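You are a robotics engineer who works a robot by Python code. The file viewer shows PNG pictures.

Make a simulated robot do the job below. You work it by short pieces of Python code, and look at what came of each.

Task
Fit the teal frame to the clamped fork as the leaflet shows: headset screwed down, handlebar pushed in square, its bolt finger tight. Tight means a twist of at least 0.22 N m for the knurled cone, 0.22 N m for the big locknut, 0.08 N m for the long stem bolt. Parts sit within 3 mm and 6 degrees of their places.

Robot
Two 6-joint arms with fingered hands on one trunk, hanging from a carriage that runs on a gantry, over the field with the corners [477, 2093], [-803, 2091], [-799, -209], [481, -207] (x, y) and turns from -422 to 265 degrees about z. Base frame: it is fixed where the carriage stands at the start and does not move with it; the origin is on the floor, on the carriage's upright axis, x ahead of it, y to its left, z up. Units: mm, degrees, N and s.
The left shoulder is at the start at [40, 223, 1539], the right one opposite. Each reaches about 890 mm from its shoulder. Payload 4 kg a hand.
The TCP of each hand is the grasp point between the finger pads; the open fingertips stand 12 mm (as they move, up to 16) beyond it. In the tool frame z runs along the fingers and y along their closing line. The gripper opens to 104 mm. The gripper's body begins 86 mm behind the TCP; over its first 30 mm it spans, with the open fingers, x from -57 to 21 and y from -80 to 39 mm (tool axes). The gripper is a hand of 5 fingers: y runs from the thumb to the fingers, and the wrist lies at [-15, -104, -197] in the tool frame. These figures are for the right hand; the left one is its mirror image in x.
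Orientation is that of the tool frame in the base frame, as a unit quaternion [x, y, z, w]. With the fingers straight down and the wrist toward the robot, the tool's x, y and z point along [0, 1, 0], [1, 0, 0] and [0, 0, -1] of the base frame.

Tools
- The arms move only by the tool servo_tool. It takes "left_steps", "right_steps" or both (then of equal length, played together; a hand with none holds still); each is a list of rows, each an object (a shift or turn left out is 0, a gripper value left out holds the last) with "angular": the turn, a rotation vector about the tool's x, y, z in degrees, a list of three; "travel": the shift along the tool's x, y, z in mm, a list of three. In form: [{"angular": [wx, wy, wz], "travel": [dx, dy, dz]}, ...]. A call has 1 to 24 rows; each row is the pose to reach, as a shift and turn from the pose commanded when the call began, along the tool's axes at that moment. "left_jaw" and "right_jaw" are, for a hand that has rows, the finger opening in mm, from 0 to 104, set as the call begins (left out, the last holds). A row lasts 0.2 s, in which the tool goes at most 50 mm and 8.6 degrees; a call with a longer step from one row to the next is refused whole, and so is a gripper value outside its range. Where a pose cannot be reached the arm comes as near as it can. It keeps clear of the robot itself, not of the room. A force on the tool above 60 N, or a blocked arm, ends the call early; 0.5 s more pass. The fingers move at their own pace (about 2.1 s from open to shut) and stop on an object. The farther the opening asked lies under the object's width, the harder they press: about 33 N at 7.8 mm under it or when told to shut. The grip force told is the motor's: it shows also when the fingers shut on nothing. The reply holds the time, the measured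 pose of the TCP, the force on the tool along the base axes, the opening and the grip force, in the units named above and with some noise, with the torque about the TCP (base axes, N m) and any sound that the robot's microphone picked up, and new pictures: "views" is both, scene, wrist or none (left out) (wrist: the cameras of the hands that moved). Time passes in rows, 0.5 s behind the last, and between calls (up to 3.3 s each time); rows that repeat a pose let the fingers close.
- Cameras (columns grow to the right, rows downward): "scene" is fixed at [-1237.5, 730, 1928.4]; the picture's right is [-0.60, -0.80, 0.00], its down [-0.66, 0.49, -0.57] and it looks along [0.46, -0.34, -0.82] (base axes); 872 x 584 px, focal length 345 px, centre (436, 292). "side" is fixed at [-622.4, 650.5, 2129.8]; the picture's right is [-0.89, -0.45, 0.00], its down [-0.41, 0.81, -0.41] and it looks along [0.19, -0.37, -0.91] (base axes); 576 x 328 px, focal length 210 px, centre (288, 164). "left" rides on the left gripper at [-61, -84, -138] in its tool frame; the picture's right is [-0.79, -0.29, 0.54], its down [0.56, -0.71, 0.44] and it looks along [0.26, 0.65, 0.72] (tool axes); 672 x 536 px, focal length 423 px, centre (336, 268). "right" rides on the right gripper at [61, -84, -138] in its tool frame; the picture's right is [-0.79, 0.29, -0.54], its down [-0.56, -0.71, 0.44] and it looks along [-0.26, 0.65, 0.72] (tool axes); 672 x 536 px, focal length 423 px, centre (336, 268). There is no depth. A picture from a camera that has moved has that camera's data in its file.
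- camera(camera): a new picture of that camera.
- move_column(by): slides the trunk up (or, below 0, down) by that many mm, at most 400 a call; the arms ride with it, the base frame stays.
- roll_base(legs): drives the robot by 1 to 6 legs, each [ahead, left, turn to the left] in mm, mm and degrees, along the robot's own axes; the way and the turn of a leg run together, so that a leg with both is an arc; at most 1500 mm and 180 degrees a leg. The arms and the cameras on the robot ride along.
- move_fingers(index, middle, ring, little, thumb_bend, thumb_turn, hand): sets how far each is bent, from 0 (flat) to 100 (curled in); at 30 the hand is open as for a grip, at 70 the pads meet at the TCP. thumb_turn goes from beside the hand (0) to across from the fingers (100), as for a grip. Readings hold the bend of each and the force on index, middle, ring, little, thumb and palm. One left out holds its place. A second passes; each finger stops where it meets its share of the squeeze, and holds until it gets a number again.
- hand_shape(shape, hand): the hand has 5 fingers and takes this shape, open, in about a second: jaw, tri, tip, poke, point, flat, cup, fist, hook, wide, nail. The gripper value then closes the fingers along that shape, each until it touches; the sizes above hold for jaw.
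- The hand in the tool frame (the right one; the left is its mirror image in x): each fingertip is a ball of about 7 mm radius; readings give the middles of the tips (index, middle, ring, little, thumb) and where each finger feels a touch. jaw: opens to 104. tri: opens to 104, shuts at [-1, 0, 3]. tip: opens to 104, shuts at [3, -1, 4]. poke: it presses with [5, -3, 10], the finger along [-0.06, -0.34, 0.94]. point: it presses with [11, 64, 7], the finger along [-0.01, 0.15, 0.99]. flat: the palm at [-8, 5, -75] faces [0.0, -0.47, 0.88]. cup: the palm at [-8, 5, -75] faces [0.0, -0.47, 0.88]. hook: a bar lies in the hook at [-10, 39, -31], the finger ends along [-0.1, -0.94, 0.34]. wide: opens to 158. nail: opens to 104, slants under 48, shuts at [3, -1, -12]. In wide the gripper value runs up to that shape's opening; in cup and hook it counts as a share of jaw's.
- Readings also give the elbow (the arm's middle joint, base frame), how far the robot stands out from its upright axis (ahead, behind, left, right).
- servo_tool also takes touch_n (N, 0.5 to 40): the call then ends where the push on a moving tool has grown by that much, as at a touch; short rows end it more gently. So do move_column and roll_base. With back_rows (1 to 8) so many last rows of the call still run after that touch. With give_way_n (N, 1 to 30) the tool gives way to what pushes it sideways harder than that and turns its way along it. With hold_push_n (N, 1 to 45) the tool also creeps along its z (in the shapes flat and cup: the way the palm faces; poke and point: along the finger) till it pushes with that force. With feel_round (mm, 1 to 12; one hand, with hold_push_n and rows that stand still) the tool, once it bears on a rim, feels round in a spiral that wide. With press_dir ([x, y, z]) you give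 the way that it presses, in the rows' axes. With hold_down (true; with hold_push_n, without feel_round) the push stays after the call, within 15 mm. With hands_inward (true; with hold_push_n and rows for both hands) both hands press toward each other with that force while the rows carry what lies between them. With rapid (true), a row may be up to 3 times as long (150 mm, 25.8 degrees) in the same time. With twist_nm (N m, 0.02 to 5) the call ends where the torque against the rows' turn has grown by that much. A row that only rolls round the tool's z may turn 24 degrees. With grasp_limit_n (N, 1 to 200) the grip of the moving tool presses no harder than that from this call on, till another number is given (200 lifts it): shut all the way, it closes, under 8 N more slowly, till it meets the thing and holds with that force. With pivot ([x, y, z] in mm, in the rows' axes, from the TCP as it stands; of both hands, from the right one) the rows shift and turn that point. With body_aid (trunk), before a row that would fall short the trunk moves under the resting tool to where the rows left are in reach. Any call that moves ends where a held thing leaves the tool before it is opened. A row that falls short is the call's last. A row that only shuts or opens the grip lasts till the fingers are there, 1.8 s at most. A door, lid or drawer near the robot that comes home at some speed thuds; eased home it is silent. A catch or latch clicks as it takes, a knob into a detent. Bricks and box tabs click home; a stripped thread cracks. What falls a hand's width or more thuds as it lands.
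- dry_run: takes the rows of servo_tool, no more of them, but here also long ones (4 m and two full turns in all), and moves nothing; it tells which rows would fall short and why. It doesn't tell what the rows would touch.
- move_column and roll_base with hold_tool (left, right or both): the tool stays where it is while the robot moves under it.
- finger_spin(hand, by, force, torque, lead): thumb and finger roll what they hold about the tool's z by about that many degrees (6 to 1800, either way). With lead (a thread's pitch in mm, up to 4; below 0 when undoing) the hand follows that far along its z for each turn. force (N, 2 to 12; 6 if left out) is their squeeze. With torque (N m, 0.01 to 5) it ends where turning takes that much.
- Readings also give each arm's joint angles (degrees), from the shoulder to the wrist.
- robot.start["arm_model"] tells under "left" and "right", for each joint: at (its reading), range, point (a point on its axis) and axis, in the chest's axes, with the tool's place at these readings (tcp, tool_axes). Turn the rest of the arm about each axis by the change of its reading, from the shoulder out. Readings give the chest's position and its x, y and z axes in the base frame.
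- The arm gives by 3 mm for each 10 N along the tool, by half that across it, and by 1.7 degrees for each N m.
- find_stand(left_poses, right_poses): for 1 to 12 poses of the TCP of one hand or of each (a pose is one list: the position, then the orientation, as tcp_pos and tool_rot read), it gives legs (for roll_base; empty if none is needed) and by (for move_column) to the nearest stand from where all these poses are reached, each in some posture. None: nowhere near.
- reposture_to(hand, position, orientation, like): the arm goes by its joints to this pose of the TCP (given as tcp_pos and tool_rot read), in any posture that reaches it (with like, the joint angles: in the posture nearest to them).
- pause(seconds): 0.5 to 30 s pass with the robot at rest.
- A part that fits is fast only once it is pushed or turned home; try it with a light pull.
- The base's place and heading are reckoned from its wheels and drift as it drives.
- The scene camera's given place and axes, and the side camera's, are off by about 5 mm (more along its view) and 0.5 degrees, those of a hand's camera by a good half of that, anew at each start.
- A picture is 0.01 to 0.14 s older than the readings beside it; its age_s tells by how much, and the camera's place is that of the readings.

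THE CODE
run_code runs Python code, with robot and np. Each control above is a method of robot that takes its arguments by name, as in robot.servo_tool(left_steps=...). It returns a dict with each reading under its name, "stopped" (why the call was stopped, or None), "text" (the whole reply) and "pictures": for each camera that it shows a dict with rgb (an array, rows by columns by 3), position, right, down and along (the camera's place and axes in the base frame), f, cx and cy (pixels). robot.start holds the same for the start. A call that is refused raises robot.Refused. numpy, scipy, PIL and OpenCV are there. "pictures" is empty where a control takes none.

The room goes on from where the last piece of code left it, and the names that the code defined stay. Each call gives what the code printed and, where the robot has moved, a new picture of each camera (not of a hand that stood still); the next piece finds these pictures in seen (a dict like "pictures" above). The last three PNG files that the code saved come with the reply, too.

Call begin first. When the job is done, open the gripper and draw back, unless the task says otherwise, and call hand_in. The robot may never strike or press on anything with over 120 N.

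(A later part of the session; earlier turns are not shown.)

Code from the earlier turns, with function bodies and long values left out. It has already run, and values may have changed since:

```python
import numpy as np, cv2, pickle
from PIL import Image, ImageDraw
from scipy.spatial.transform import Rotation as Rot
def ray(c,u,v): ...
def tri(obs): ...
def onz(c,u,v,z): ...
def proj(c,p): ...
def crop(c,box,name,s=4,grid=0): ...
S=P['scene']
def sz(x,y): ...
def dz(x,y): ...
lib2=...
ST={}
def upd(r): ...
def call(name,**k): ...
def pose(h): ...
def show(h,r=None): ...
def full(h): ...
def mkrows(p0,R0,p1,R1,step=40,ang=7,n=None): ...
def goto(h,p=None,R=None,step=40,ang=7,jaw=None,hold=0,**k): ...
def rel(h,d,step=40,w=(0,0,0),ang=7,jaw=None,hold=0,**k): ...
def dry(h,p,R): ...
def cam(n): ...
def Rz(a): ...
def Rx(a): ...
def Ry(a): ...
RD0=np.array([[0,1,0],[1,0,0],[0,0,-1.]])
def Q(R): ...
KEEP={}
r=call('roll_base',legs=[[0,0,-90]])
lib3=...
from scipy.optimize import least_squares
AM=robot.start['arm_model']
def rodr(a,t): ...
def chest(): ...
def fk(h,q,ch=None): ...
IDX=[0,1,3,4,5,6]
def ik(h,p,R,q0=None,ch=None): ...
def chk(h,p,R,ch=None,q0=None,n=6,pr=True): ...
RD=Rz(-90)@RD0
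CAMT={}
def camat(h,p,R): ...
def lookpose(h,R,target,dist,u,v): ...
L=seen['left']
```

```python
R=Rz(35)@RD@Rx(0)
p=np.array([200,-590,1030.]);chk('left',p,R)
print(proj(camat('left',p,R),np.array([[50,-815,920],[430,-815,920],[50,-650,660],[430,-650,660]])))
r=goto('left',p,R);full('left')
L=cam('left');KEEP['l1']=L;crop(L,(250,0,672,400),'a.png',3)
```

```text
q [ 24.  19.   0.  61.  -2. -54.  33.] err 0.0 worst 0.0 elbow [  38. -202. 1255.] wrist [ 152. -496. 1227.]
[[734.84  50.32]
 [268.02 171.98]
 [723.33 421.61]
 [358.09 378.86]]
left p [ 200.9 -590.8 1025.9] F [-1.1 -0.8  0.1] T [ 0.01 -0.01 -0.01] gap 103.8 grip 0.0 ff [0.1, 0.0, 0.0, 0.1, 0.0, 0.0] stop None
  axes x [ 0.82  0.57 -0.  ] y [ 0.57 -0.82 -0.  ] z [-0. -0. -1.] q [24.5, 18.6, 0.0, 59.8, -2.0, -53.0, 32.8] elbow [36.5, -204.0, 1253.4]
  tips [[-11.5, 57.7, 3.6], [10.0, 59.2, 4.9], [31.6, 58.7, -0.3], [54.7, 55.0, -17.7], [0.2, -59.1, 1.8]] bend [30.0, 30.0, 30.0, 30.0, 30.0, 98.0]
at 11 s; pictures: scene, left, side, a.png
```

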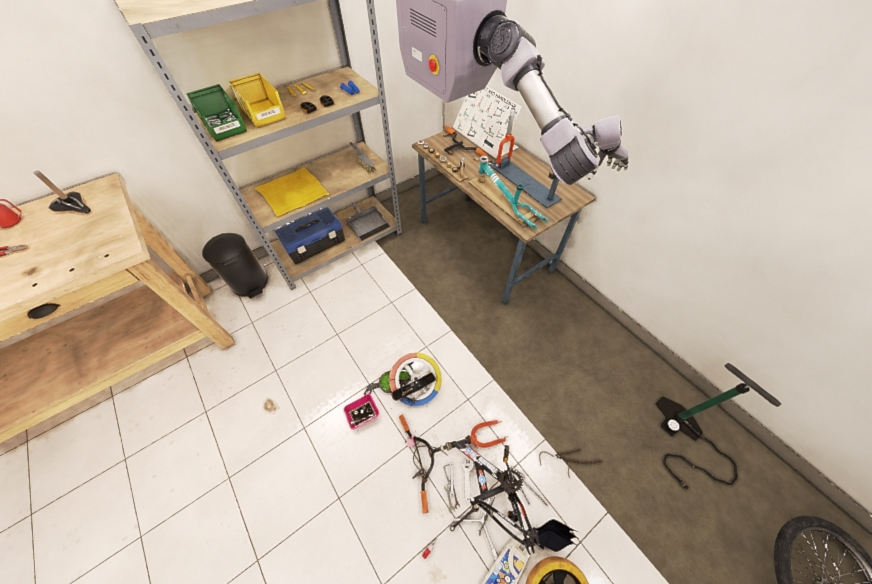

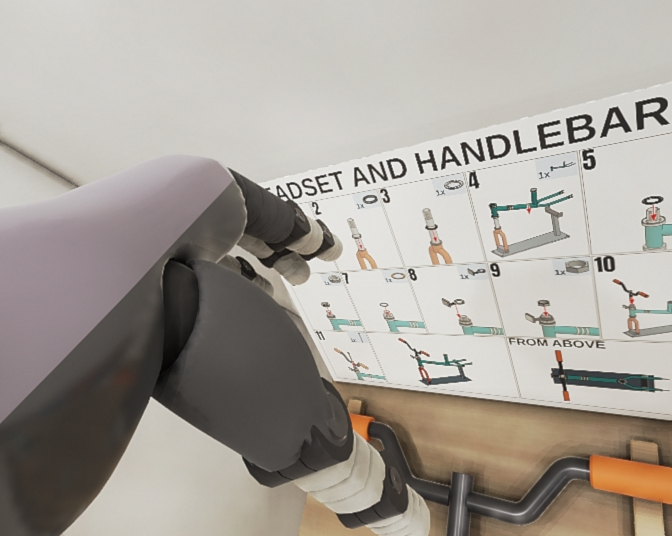

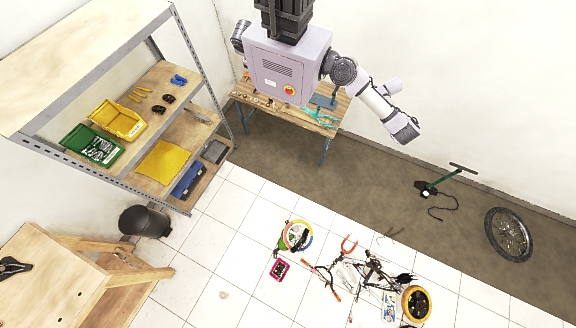

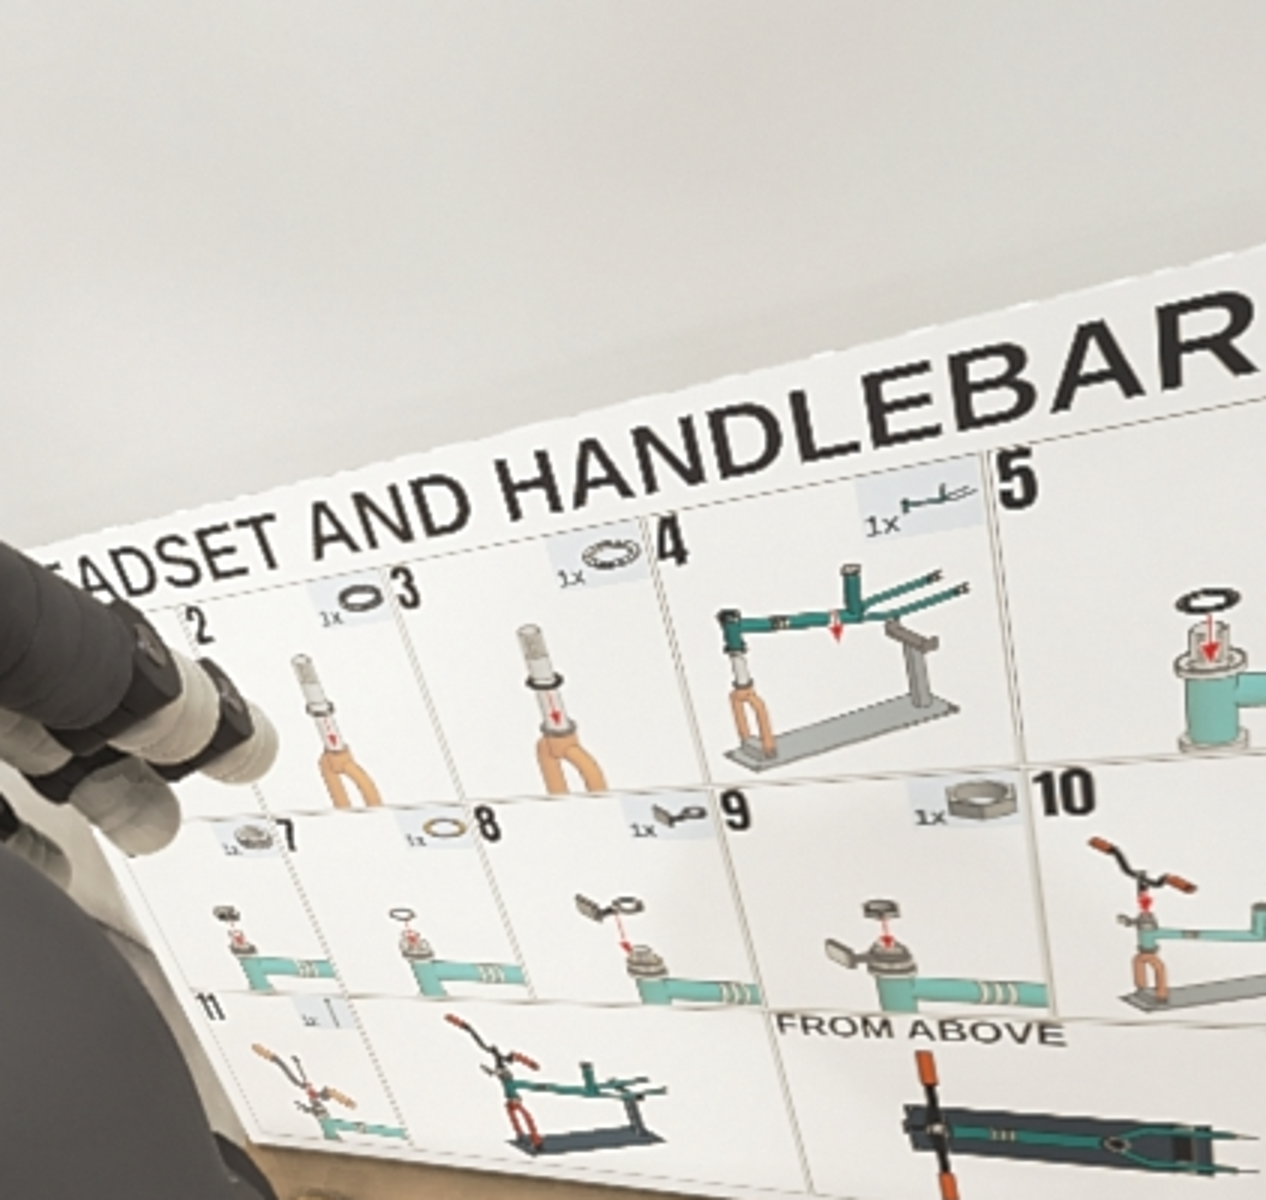

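```python
L=KEEP['l1'];L0=KEEP['l0']
n=np.array([0,.853,.52]);P0=np.array([48,-813,920.])
def handpts(h,p,R):
    s=-1 if h=='left' else 1
    pts=np.array([[11*s,66,8],[-10*s,68,10],[-31*s,68,5],[-55*s,63,-12],[0,-68,8],[0,76,-30],[-55*s,70,-40]])
    return p+pts@R.T
for R,t,d,uv in [(Rz(25)@RD@Rx(-5),[330,-735,795],300,(480,170)),(Rz(15)@RD@Rx(-5),[160,-735,795],300,(480,170))]:
    p=lookpose('left',R,t,d,*uv);print(p,R[:,2],camat('left',p,R)['position'],(handpts('left',p,R)-P0)@n);chk('left',p,R)
    print(proj(camat('left',p,R),np.array([[50,-815,920],[430,-815,920],[50,-650,660],[430,-650,660]])))
```

```text
[ 369.6  -583.26  868.75] [ 0.04 -0.08 -1.  ] [ 273.78 -522.55  999.22] [112.83 117.78 128.28 150.5  213.92 131.79 161.82]
q [ 36.  28.   0.  14.  53.  -8. -31.] err 91.3 worst 91.3 elbow [  88. -243. 1310.] wrist [ 270. -398. 1096.]
[[1581.69 -957.99]
 [ 265.1    20.22]
 [1295.41  293.43]
 [ 426.26  377.03]]
[ 225.34 -592.45  868.75] [ 0.02 -0.08 -1.  ] [ 141.53 -516.02  999.22] [103.16 105.06 112.65 131.85 209.5  120.24 142.94]
q [ 37.  19.   0.  14.  44. -10. -31.] err 40.0 worst 40.0 elbow [  40. -260. 1298.] wrist [ 186. -437. 1074.]
[[ 575.77 -225.  ]
 [ 100.96  163.29]
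 [ 755.41  313.76]
 [ 288.35  433.99]]
at 11 s; pictures: none, as the robot has not moved
```

```python
r=call('move_column',by=-150,hold_tool='left');print(r['stopped'],r['chest position']);full('left');full('right')
R=Rz(25)@RD@Rx(-5);p=lookpose('left',R,[350,-735,795],280,480,210);print(p,(handpts('left',p,R)-P0)@n);chk('left',p,R)
r=goto('left',p,R);full('left')
L=cam('left');KEEP['l2']=L;crop(L,(250,0,672,420),'a.png',3)
```

```text
None [-295.1, 0.3, 1390.3]
left p [ 201.1 -590.8 1027.3] F [0.1 0.4 0. ] T [-0.02  0.02  0.01] gap 103.8 grip 0.1 ff [0.1, 0.1, 0.0, 0.0, 0.0, 0.1] stop None
  axes x [ 0.82  0.57 -0.  ] y [ 0.57 -0.82  0.  ] z [-0. -0. -1.] q [26.4, 24.2, 0.0, 83.6, 4.1, -78.5, 30.7] elbow [69.8, -206.2, 1123.2]
  tips [[-11.5, 57.7, 3.6], [10.0, 59.2, 4.9], [31.6, 58.7, -0.3], [54.7, 55.0, -17.7], [0.2, -59.1, 1.8]] bend [30.0, 30.0, 30.0, 30.0, 30.0, 98.0]
right p [-722.6 -388.3  986.1] F [0.3 0.3 0.2] T [ 0.01 -0.01  0.01] gap 103.5 grip 0.1 ff [0.0, 0.0, 0.1, 0.0, 0.0, 0.1] stop None
  axes x [ 1. -0. -0.] y [-0. -1.  0.] z [-0. -0. -1.] q [-33.0, 65.1, 0.0, 124.3, 25.6, -45.9, 45.3] elbow [-829.5, 15.3, 1251.7]
  tips [[11.0, 57.7, 3.5], [-9.1, 58.5, 4.0], [-31.1, 58.8, -0.5], [-54.7, 54.2, -18.2], [0.2, -58.5, 2.4]] bend [30.0, 30.0, 30.0, 30.0, 30.0, 98.0]
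[ 386.9  -615.26  870.36] [ 86.38  91.33 101.82 124.05 187.47 105.34 135.37]
q [ 47.  31.   0.  15.  32. -21. -14.] err 37.0 worst 37.0 elbow [ 107. -275. 1211.] wrist [ 315. -466. 1062.]
left p [ 345.6 -608.5  905. ] F [-0.1 -0.6  0.4] T [-0.01  0.01 -0.01] gap 103.8 grip 0.1 ff [0.0, 0.0, 0.0, 0.1, 0.1, 0.0] stop None
  axes x [0.89 0.46 0.  ] y [ 0.46 -0.89  0.07] z [ 0.03 -0.06 -1.  ] q [49.4, 30.0, 0.0, 18.0, 22.9, -31.7, -4.2] elbow [96.8, -288.2, 1215.2]
  tips [[-11.5, 57.7, 3.6], [10.0, 59.2, 4.9], [31.6, 58.7, -0.3], [54.7, 55.0, -17.7], [0.2, -59.1, 1.8]] bend [30.0, 30.0, 30.0, 30.0, 30.0, 98.0]
at 15 s; pictures: scene, right, left, side, a.png
```

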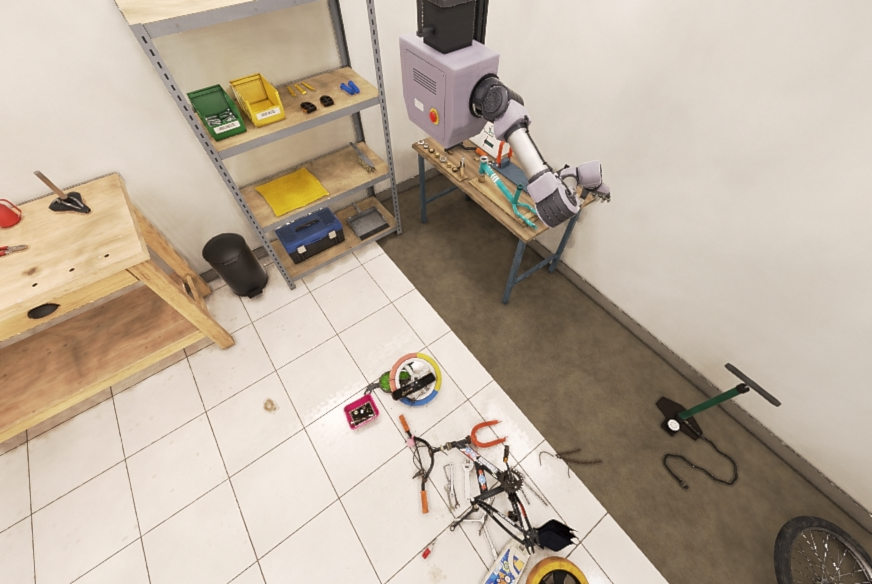

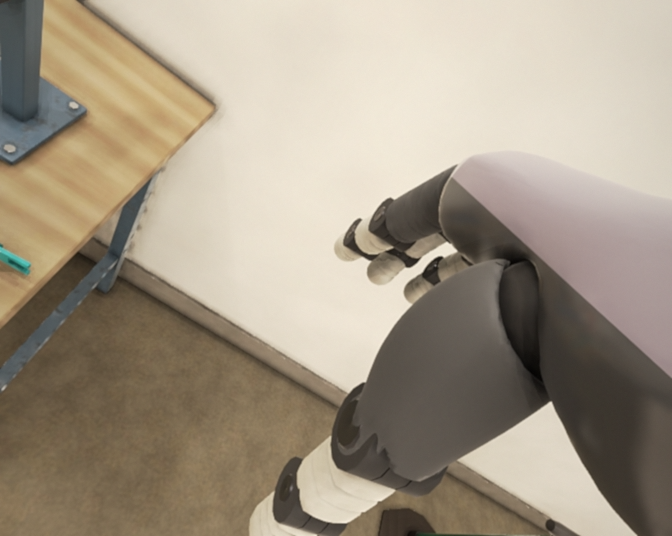

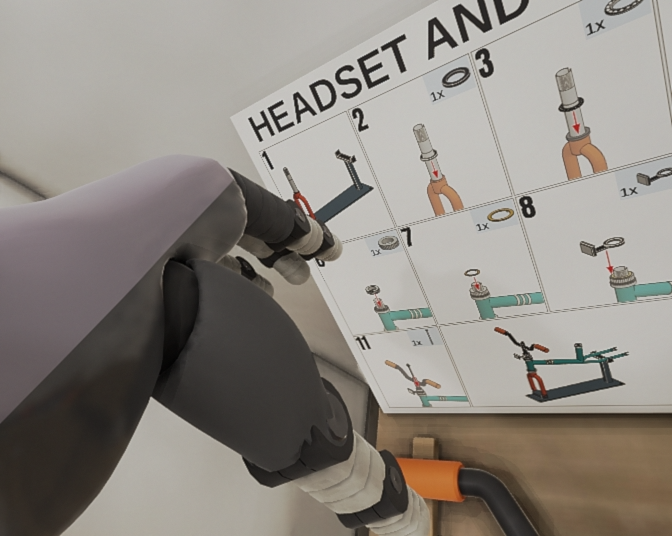

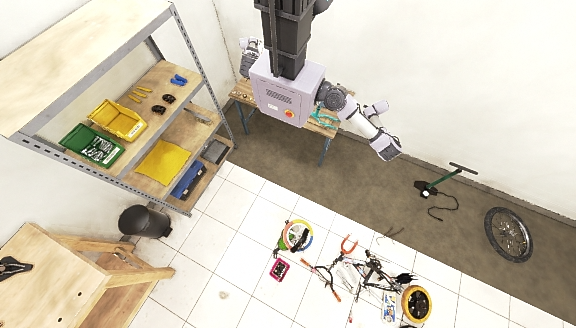

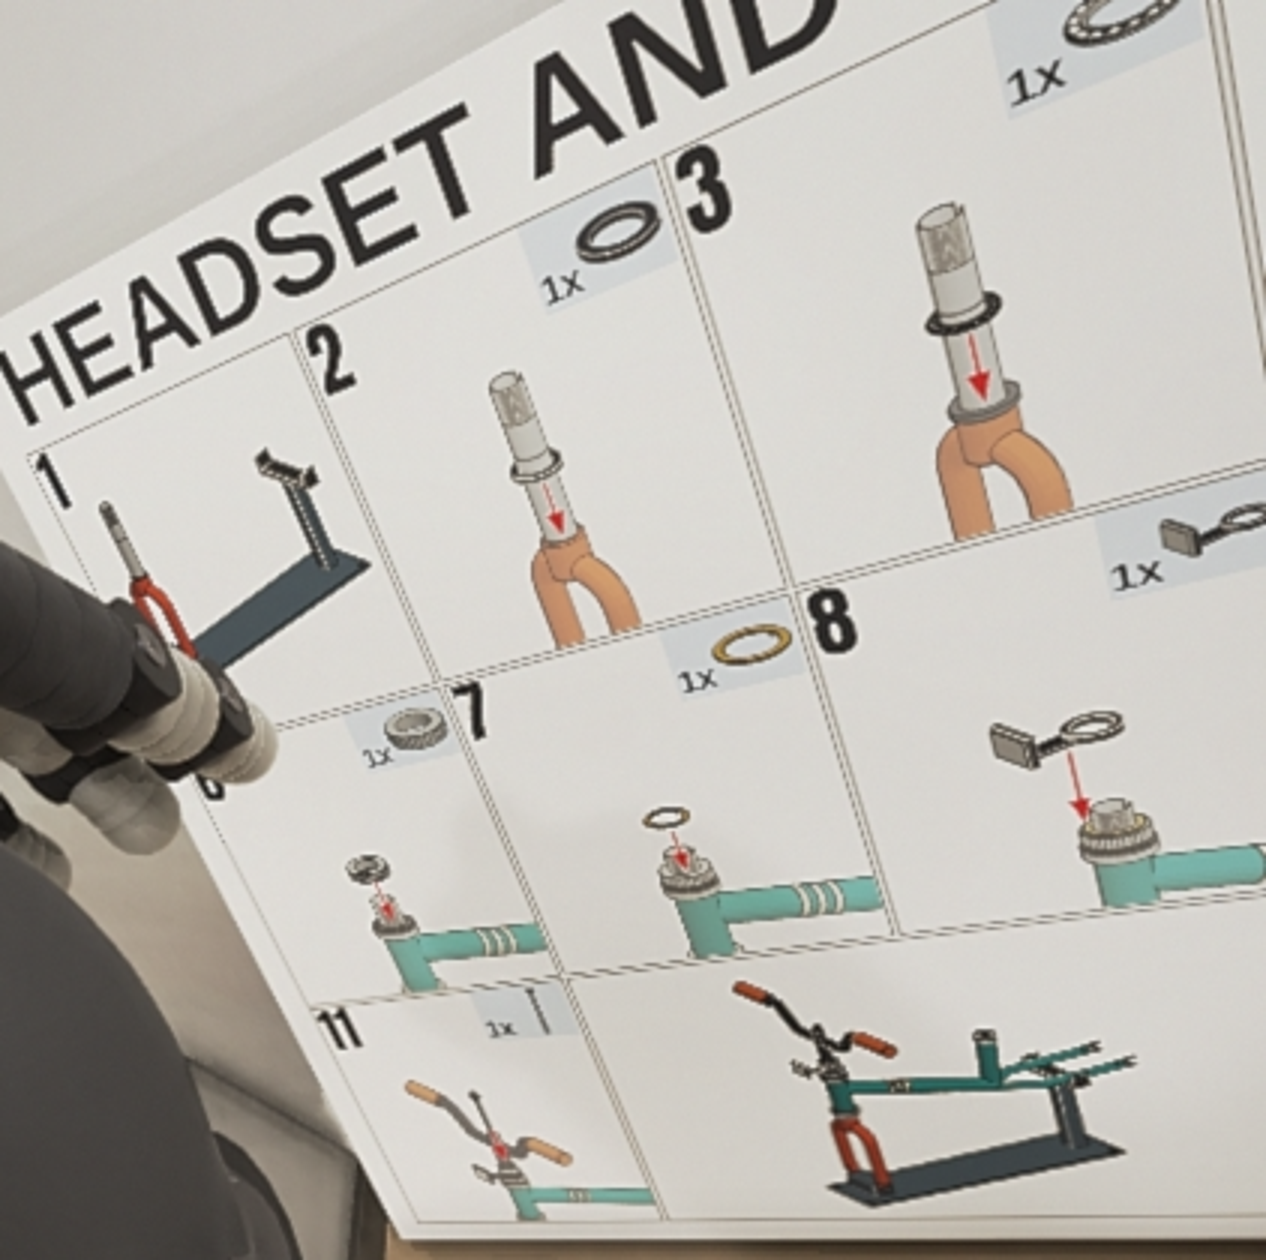

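```python
R=Rz(20)@RD@Rx(-5);p=lookpose('left',R,[150,-725,780],270,480,210);print(p,(handpts('left',p,R)-P0)@n,camat('left',p,R)['position']);q,e=chk('left',p,R)
if e<5:
    r=goto('left',p,R);full('left')
    L=cam('left');KEEP['l3']=L;crop(L,(250,0,672,420),'a.png',3)
```

```text
[ 198.73 -615.53  848.01] [ 73.38  76.83  85.89 106.65 177.52  91.4  117.84] [ 108.58 -546.7   978.48]
q [ 28.  19.   0.  49.   8. -37.  12.] err 0.0 worst 0.0 elbow [  38. -220. 1116.] wrist [ 171. -496. 1035.]
left p [ 201.8 -617.5  849.6] F [1.1 0.1 0.3] T [0.01 0.02 0.  ] gap 103.8 grip 0.0 ff [0.1, 0.1, 0.0, 0.0, 0.0, 0.1] stop None
  axes x [0.94 0.34 0.01] y [ 0.34 -0.94  0.09] z [ 0.04 -0.08 -1.  ] q [28.2, 18.7, 0.0, 48.5, 7.6, -37.0, 12.7] elbow [38.5, -220.0, 1117.7]
  tips [[-11.5, 57.7, 3.6], [10.0, 59.2, 4.9], [31.6, 58.7, -0.3], [54.7, 55.0, -17.7], [0.2, -59.1, 1.8]] bend [30.0, 30.0, 30.0, 30.0, 30.0, 98.0]
at 17 s; pictures: scene, left, side, a.png
```

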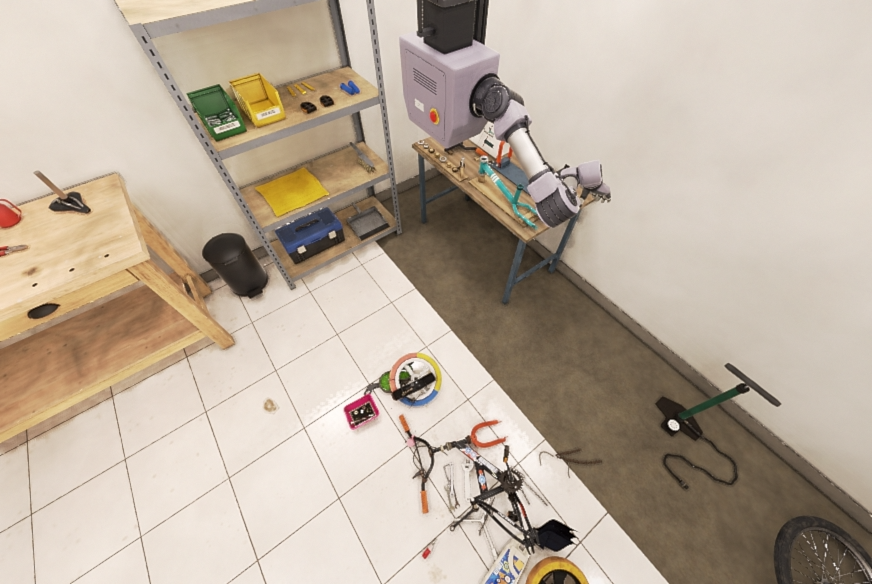

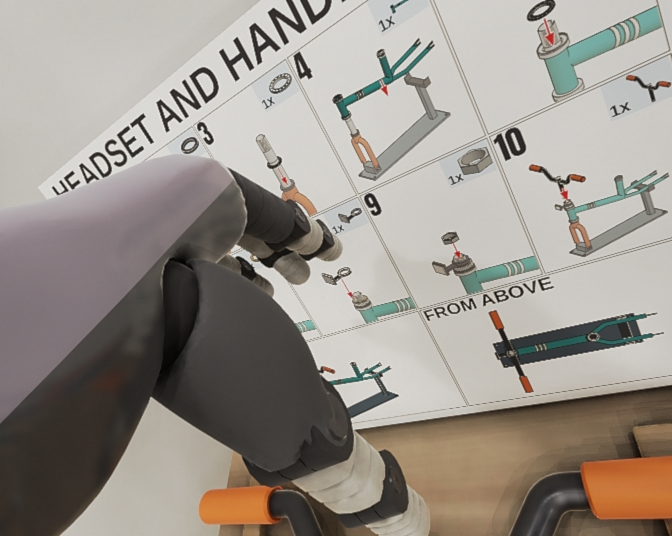

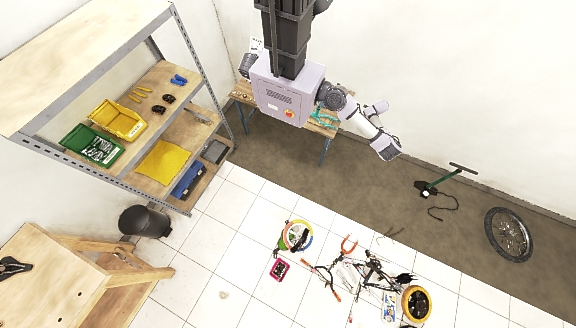

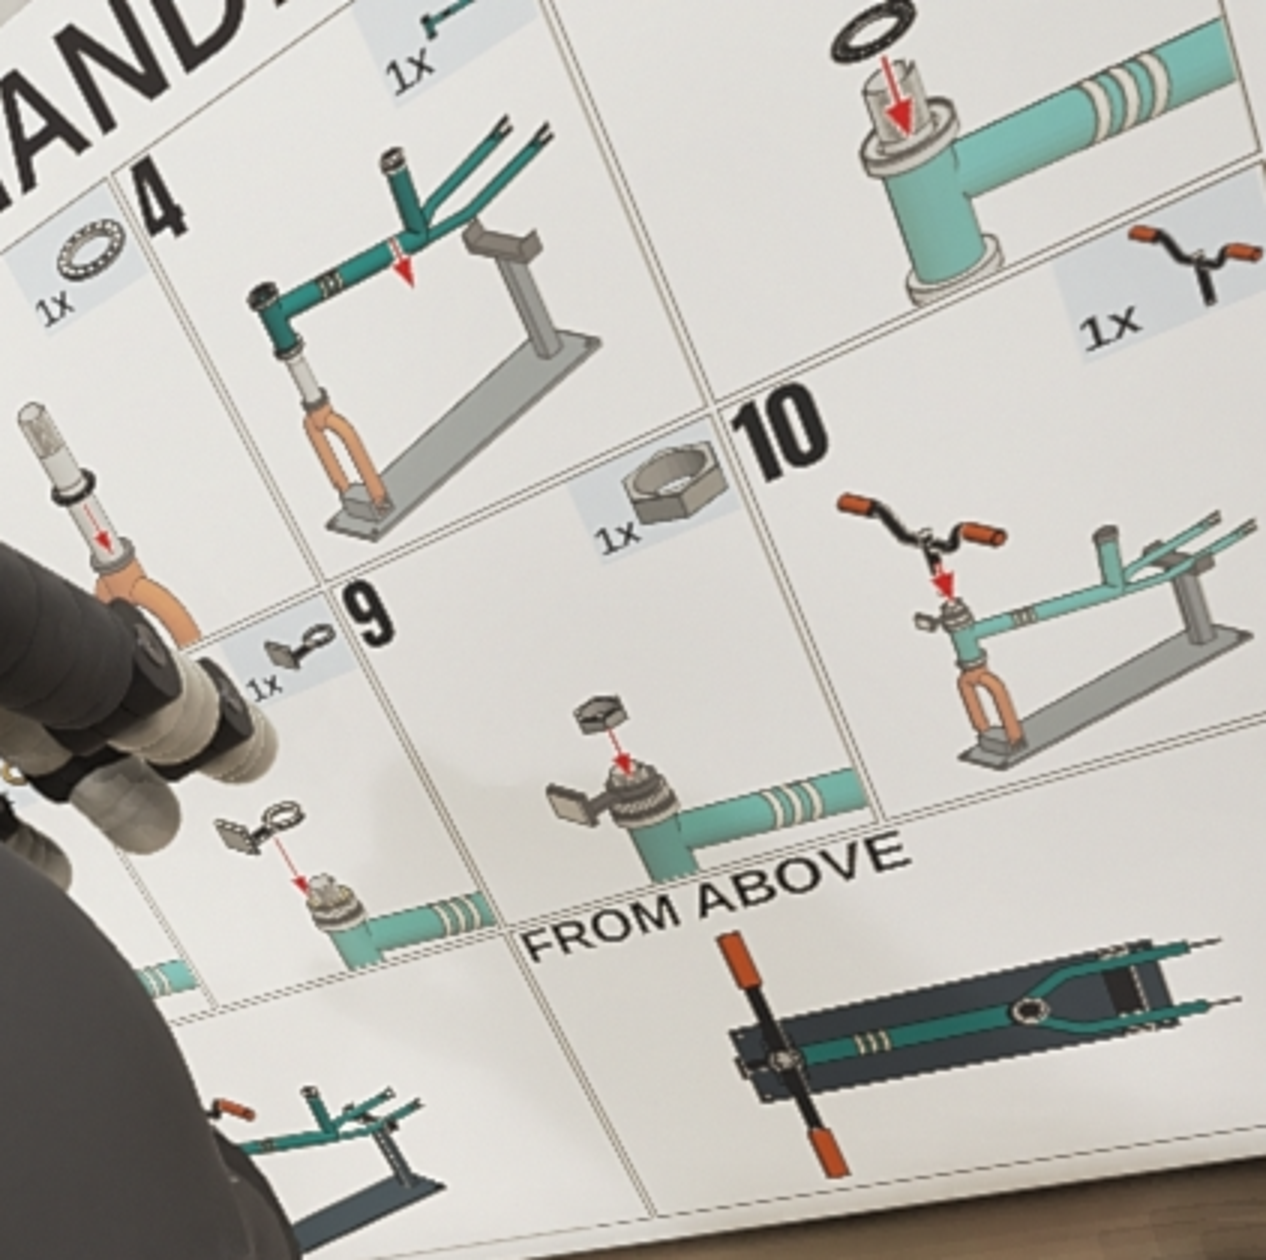

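```python
r=rel('left',[0,40,80])
R=Rz(15)@RD@Rx(-15);p=lookpose('left',R,[300,-350,700],300,500,300);print(p,R[:,2],camat('left',p,R)['position']);q,e=chk('left',p,R)
R=Rz(15)@RD@Rx(15);p=lookpose('left',R,[300,-350,700],300,500,300);print(p,R[:,2],camat('left',p,R)['position']);q,e=chk('left',p,R)
R=Rz(15)@RD@Rx(0);p=lookpose('left',R,[300,-350,700],330,500,400);print(p,R[:,2],camat('left',p,R)['position']);q,e=chk('left',p,R)
print(proj(camat('left',p,R),np.array([[400,-350,700],[300,-350,700],[200,-350,700],[100,-350,700]])))
```

```text
[ 339.06 -253.99  812.28] [ 0.07 -0.25 -0.97] [ 249.76 -157.08  924.18]
q [-43.  58.   0.  84. 103.  10. -35.] err 0.0 worst 9.9 elbow [ 220.   62. 1235.] wrist [ 314. -103.  976.]
[ 356.46 -318.91  838.55] [-0.07  0.25 -0.97] [ 285.68 -291.15  993.82]
q [-16.  55.   0.  76.  58. -44.   3.] err 0.0 worst 0.0 elbow [ 211.  -16. 1193.] wrist [ 358. -267. 1056.]
[ 320.3  -334.83  876.03] [ 0.  0. -1.] [ 239.52 -269.73 1014.32]
q [-36.  62.   0.  91.  33. -21.  40.] err 0.0 worst 0.0 elbow [ 232.   31. 1242.] wrist [ 308. -230. 1073.]
[[375.02 428.65]
 [500.05 400.02]
 [666.16 361.98]
 [897.6  308.99]]
at 18 s; pictures: scene, left, side
```

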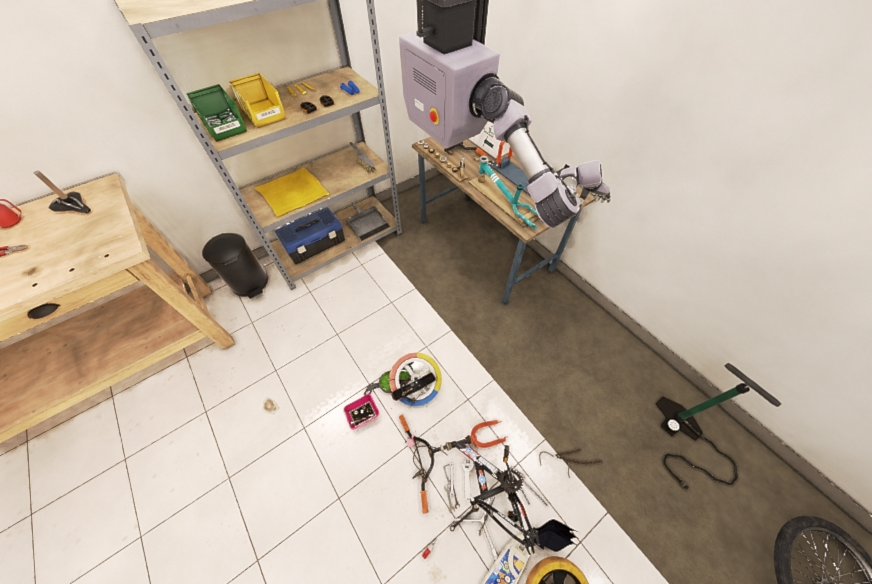

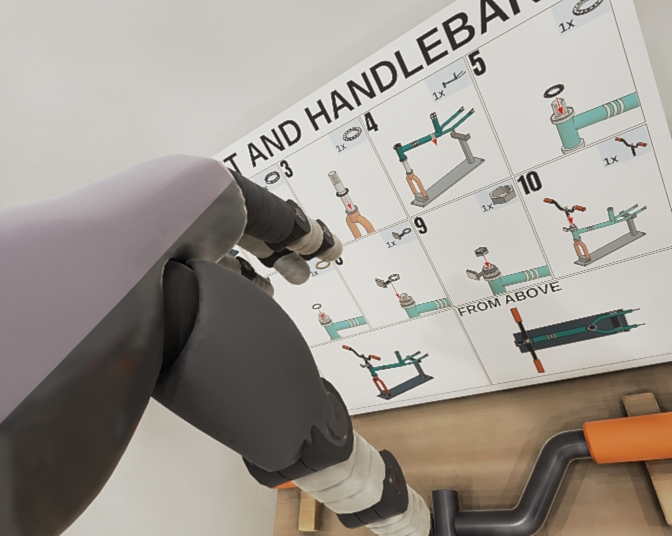

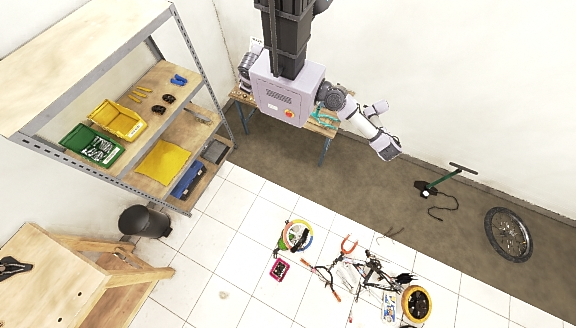

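```python
R=Rz(35)@RD;p=lookpose('left',R,[340,-350,700],290,500,370);print(p);q,e=chk('left',p,R)
r=goto('left',p,R);full('left')
L=cam('left');KEEP['p1']=L;crop(L,(340,200,672,536),'a.png',3.5,20)
R=Rz(25)@RD;p=lookpose('left',R,[150,-350,700],310,500,370);print(p);q,e=chk('left',p,R)
r=goto('left',p,R);full('left')
L=cam('left');KEEP['p2']=L;crop(L,(340,200,672,536),'b.png',3.5,20)
Image.fromarray(KEEP['p1']['rgb']).save('c.png')
```

```text
[ 363.92 -317.84  834.23]
q [-27.  51.   0.  80.  22. -27.  52.] err 0.0 worst 0.0 elbow [ 196.   29. 1183.] wrist [ 316. -224. 1031.]
left p [ 362.6 -316.   833.3] F [-0.4 -0.9  0. ] T [ 0.02  0.01 -0.03] gap 103.8 grip 0.1 ff [0.0, 0.1, 0.1, 0.0, 0.0, 0.1] stop None
  axes x [ 0.82  0.57 -0.  ] y [ 0.57 -0.82  0.  ] z [-0. -0. -1.] q [-27.4, 51.1, 0.0, 79.8, 20.3, -26.4, 53.6] elbow [195.5, 31.8, 1182.1]
  tips [[-11.5, 57.7, 3.6], [10.0, 59.2, 4.9], [31.6, 58.7, -0.3], [54.7, 55.0, -17.7], [0.2, -59.1, 1.8]] bend [30.0, 30.0, 30.0, 30.0, 30.0, 98.0]
[ 174.89 -317.13  853.03]
q [-33.  37.   0. 108.   1. -44.  53.] err 0.0 worst 0.0 elbow [ 134.   87. 1143.] wrist [ 144. -216. 1050.]
left p [ 174.8 -319.8  853.1] F [0.  0.4 0.5] T [ 0.    0.03 -0.04] gap 103.8 grip 0.0 ff [0.0, 0.1, 0.1, 0.1, 0.1, 0.0] stop None
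  axes x [0.9  0.43 0.  ] y [ 0.43 -0.9  -0.  ] z [-0.  0. -1.] q [-33.1, 36.5, 0.0, 108.1, 1.3, -45.2, 53.1] elbow [133.3, 83.9, 1139.9]
  tips [[-11.5, 57.7, 3.6], [10.0, 59.2, 4.9], [31.6, 58.7, -0.3], [54.7, 55.0, -17.7], [0.2, -59.1, 1.8]] bend [30.0, 30.0, 30.0, 30.0, 30.0, 98.0]
at 21 s; pictures: scene, left, side, a.png, b.png, c.png
```

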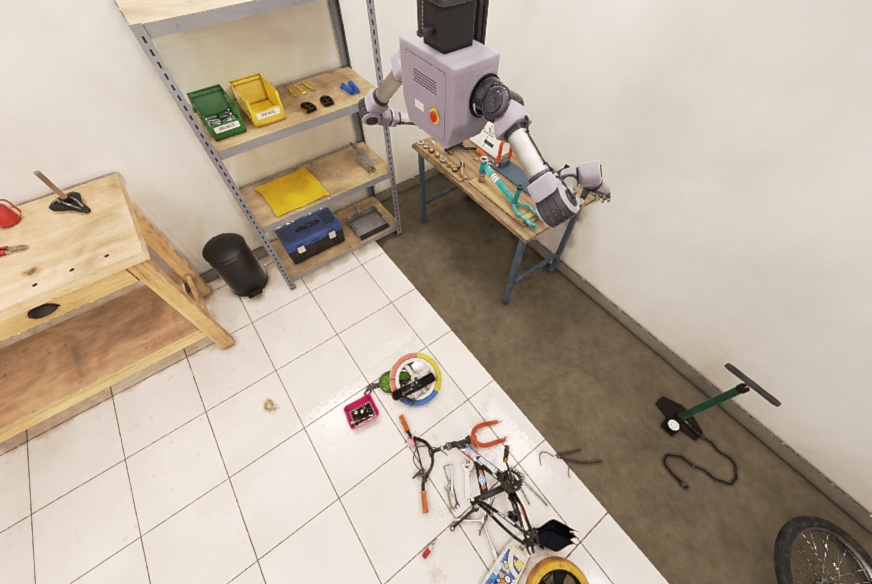

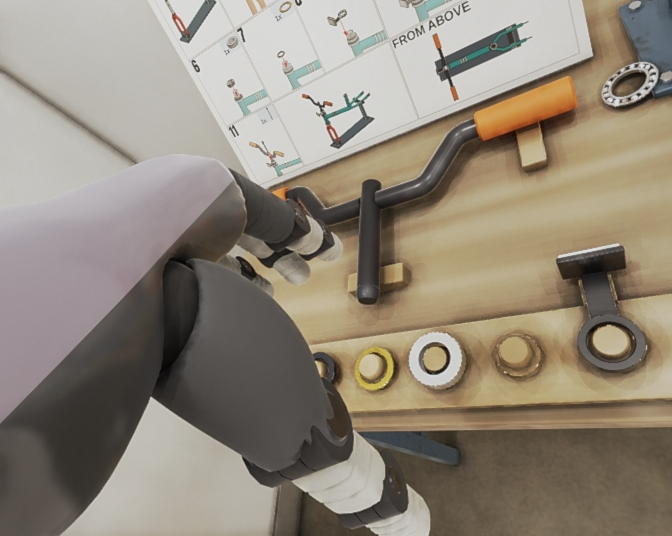

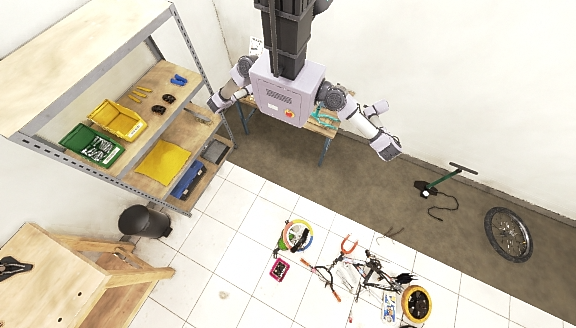

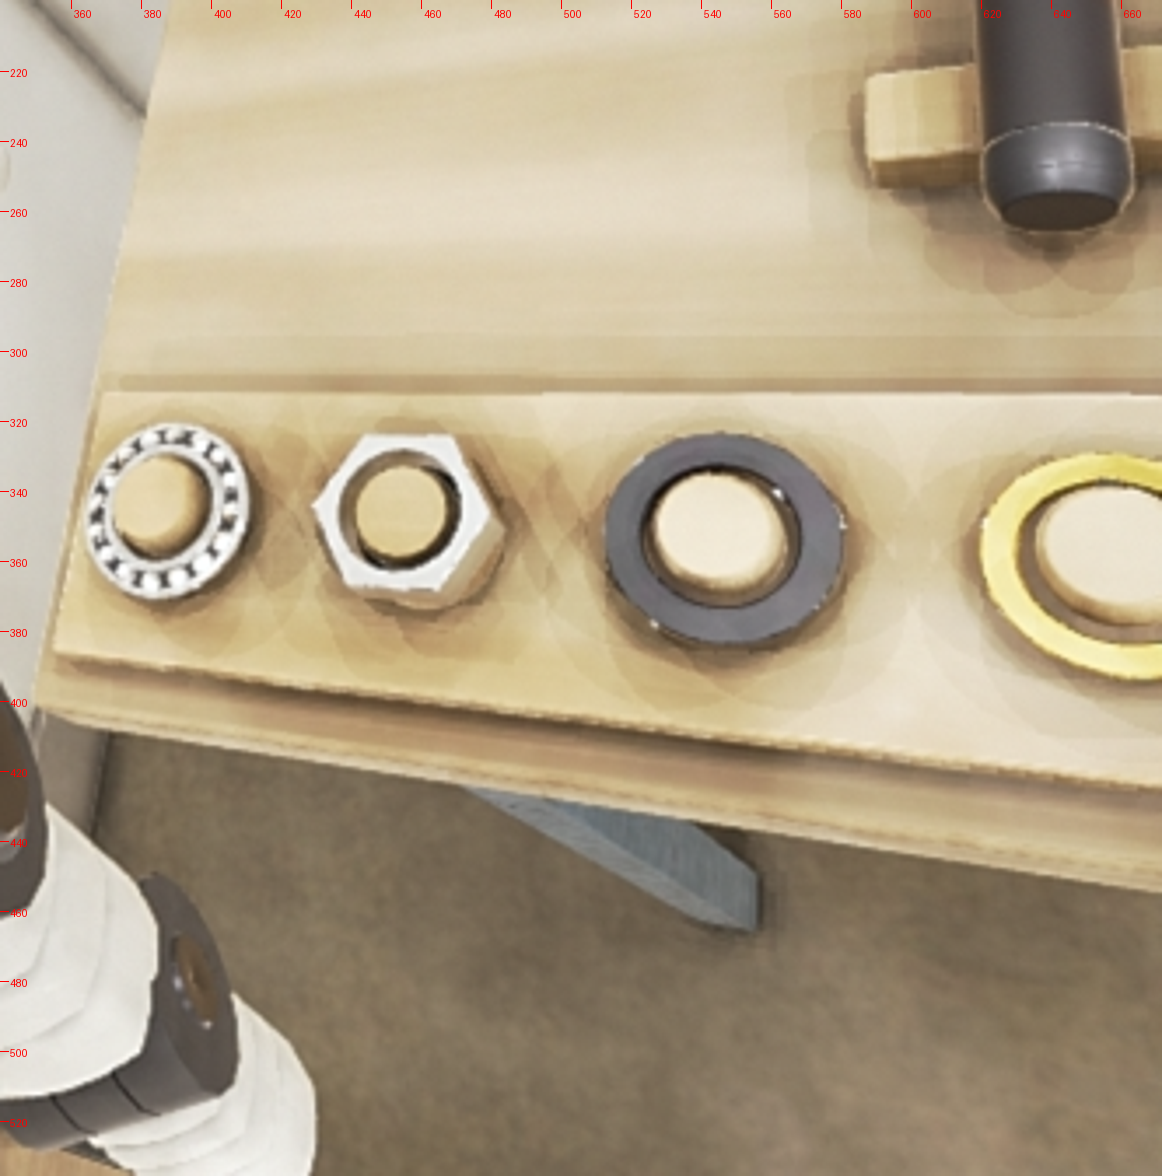

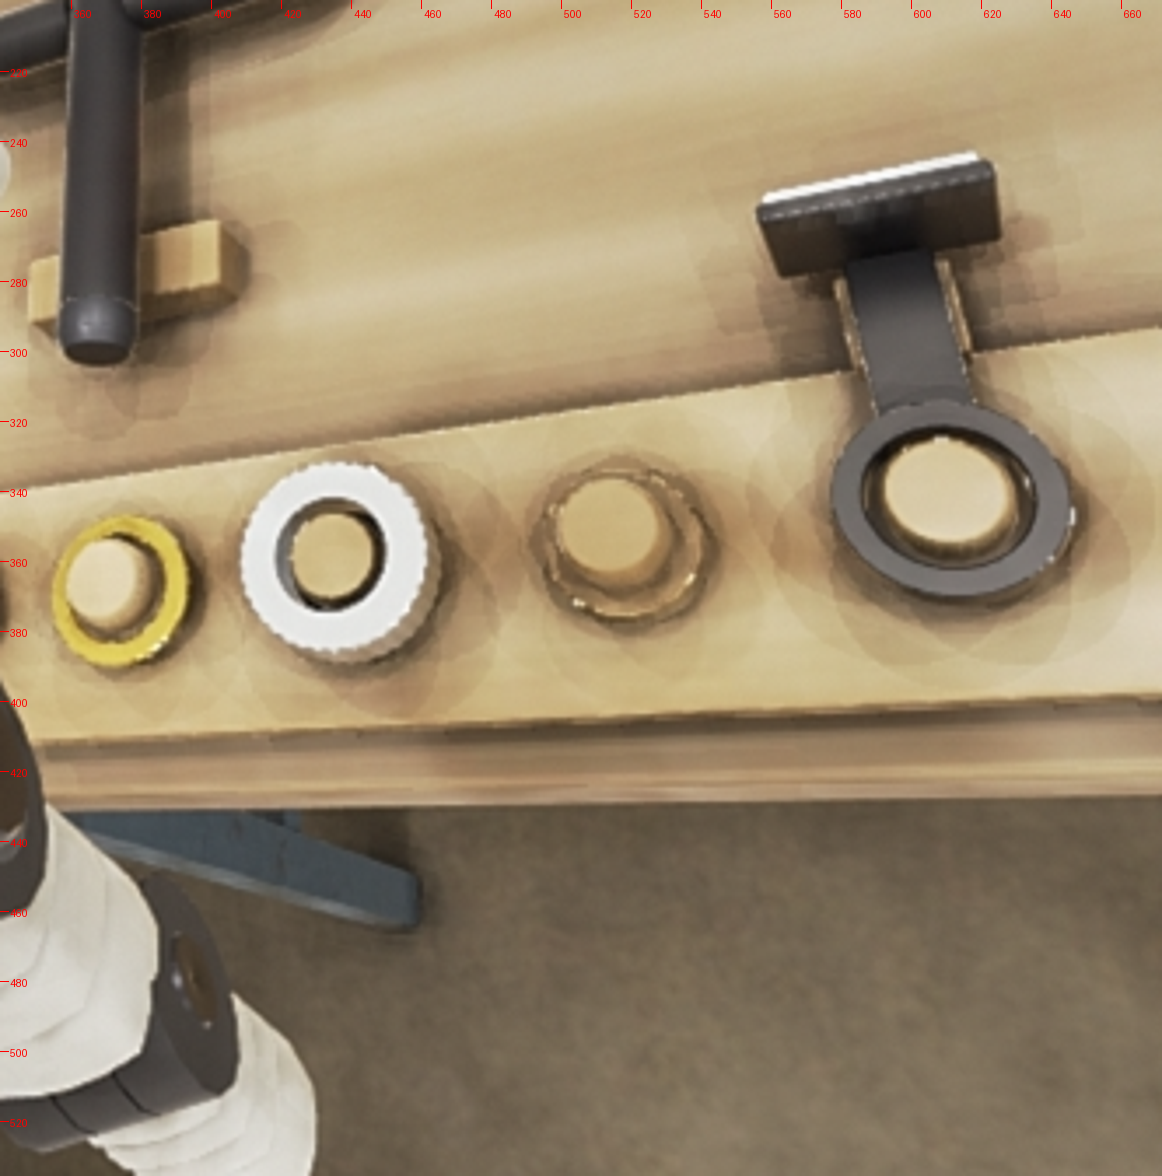

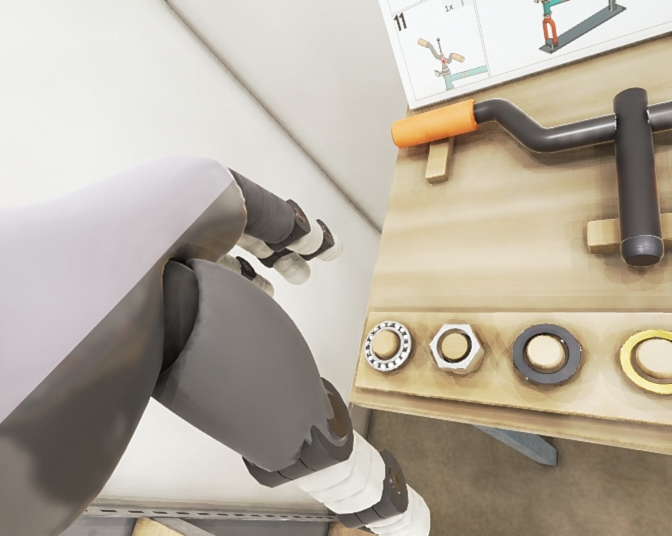

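```python
R=Rz(10)@RD@Rx(15);p=lookpose('left',R,[120,-350,720],310,500,300);print(p);q,e=chk('left',p,R)
R=Rz(0)@RD@Rx(-20);p=lookpose('left',R,[200,-350,700],330,480,150);print(p,R[:,2]);q,e=chk('left',p,R)
R=Rz(0)@RD@Rx(20);p=lookpose('left',R,[200,-350,700],330,480,200);print(p,R[:,2]);q,e=chk('left',p,R)
R=Rz(0)@RD;p=lookpose('left',R,[200,-350,700],330,480,200);print(p,R[:,2],camat('left',p,R)['position']);q,e=chk('left',p,R)
a,b,c,d=KEEP['p1'],KEEP['p2'],KEEP['r0'],KEEP['l0']
print('washer peg',tri([(a,657.5,354),(b,369,365.5),(c,153,329)]))
print('bearing',tri([(a,387.5,345.5),(c,213,245)]))
print('nut',tri([(a,456,346),(c,197,268)]))
print('race',tri([(a,546.5,353.5),(c,176,298)]))
print('cone',tri([(b,435,358.5),(c,128,365),(d,457,527)]))
print('refl',tri([(b,611.5,342),(c,64,454),(d,539,493)]))
print('bolt',tri([(c,23,514),(d,574,461)]))
print('bearing2',tri([(b,630,85),(d,487,327)]))
print('post foot',onz(c,58,316,0), tri([(c,58,316),(S,399,232)]))
```

```text
[ 178.65 -321.95  868.35]
q [-27.  47.   0. 109.  31. -57.  29.] err 0.0 worst 0.0 elbow [ 180.   39. 1167.] wrist [ 185. -270. 1086.]
[ 311.46 -183.66  743.23] [ 0.   -0.34 -0.94]
q [-27.  35.   0.  39.  -5.  46.  39.] err 0.0 worst 13.2 elbow [ 127.   60. 1126.] wrist [326. -18. 893.]
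[ 292.14 -277.04  852.91] [-0.    0.34 -0.94]
q [-33.  64.   0.  94.  60. -42.   5.] err 0.0 worst 0.0 elbow [ 236.   17. 1244.] wrist [ 307. -246. 1074.]
[ 292.14 -229.15  818.74] [ 0.  0. -1.] [ 230.96 -145.36  957.03]
q [-50.  59.   0.  91.  47.  -4.  12.] err 0.0 worst 0.0 elbow [ 224.   75. 1253.] wrist [ 307. -125. 1016.]
washer peg (array([ 255.6 , -366.87,  684.04]), array([3.06, 1.24, 4.24]))
bearing (array([ 428.09, -364.91,  680.15]), array([1.44, 1.44]))
nut (array([ 370.46, -365.55,  686.73]), array([1.22, 1.22]))
race (array([ 314.02, -366.31,  677.24]), array([1.58, 1.58]))
cone (array([ 193.67, -366.49,  694.09]), array([1.73, 2.58, 3.21]))
refl (array([  80.68, -364.99,  693.13]), array([1.19, 2.61, 1.53]))
bolt (array([  18.36, -365.39,  808.83]), array([1.77, 1.77]))
bearing2 (array([  26.22, -592.3 ,  667.68]), array([1.27, 1.27]))
post foot [ 434.27 -140.4     0.  ] (array([ 415.39, -150.6 ,   55.56]), array([0.42, 0.42]))
at 21 s; pictures: none, as the robot has not moved
```

```python
r=rel('left',[0,0,70])
r=call('roll_base',legs=[[100,35,0]]);print(r['stopped'],r['robot x, y, heading'],r['chest position'],r['chest axes']);full('left');full('right')
R=Rz(-25)@RD@Rx(10);p=lookpose('left',R,[-36,-644,900],300,480,250);print(p,R[:,2],camat('left',p,R)['position']);q,e=chk('left',p,R)
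R=Rz(-50)@RD@Rx(10);p=lookpose('left',R,[-36,-644,900],300,480,250);print(p,R[:,2],camat('left',p,R)['position']);q,e=chk('left',p,R)
R=Rz(20)@RD@Rx(20);p=lookpose('right',R,[-36,-644,920],300,190,250);print(p,R[:,2],camat('right',p,R)['position']);q,e=chk('right',p,R)
R=Rz(40)@RD@Rx(25);p=lookpose('right',R,[-36,-644,950],300,190,200);print(p,R[:,2],camat('right',p,R)['position']);q,e=chk('right',p,R)
```

```text
None [-259.1, -99.3, -90.0] [-260.3, -98.6, 1389.9] [[-0.0018, -1.0, 0.0004], [1.0, -0.0018, 0.0002], [-0.0002, 0.0004, 1.0]]
left p [ 211.3 -418.1  924.1] F [-0.3  0.7  0.6] T [ 0.02 -0.04  0.01] gap 103.8 grip 0.2 ff [0.1, 0.1, 0.0, 0.0, 0.1, 0.1] stop None
  axes x [0.9  0.43 0.  ] y [ 0.43 -0.9  -0.  ] z [-0.  0. -1.] q [-44.8, 57.3, 0.0, 119.9, 1.3, -48.3, 75.6] elbow [251.0, -30.8, 1236.2]
  tips [[-11.5, 57.7, 3.6], [10.0, 59.2, 4.9], [31.6, 58.7, -0.3], [54.7, 55.0, -17.7], [0.2, -59.1, 1.8]] bend [30.0, 30.0, 30.0, 30.0, 30.0, 98.0]
right p [-688.6 -486.7  986.8] F [ 0.2 -0.4 -0.3] T [ 0.01  0.01 -0.04] gap 103.5 grip 0.0 ff [0.0, 0.1, 0.1, 0.0, 0.0, 0.0] stop None
  axes x [ 1. -0. -0.] y [-0. -1.  0.] z [-0. -0. -1.] q [-33.4, 65.7, 0.0, 124.4, 25.3, -45.6, 46.0] elbow [-795.1, -87.0, 1253.6]
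  tips [[11.0, 57.7, 3.5], [-9.1, 58.5, 4.0], [-31.1, 58.8, -0.5], [-54.7, 54.2, -18.2], [0.2, -58.5, 2.4]] bend [30.0, 30.0, 30.0, 30.0, 30.0, 98.0]
[  53.48 -619.71 1024.77] [ 0.07  0.16 -0.98] [  22.76 -540.84 1175.51]
q [  21.   15.    0.  105.   26. -100.  -17.] err 0.0 worst 0.0 elbow [  49. -285. 1089.] wrist [  96. -564. 1237.]
[  55.36 -659.8  1024.77] [ 0.13  0.11 -0.98] [  60.85 -575.34 1175.51]
q [  31.   15.    0.   90.   36. -102.  -42.] err 0.0 worst 0.0 elbow [  52. -336. 1121.] wrist [ 118. -627. 1237.]
[-115.69 -636.16 1053.43] [-0.12  0.32 -0.94] [ -69.49 -584.44 1212.11]
q [ 76. -22.   0.   3.  28. -74.  -7.] err 127.3 worst 127.3 elbow [-355. -455. 1340.] wrist [-290. -744. 1221.]
[-137.39 -664.16 1079.62] [-0.27  0.32 -0.91] [-102.69 -610.44 1240.56]
q [ 80. -22.   0.   3.  27. -78. -22.] err 102.3 worst 102.3 elbow [-355. -458. 1362.] wrist [-290. -755. 1264.]
at 24 s; pictures: scene, right, left, side
```

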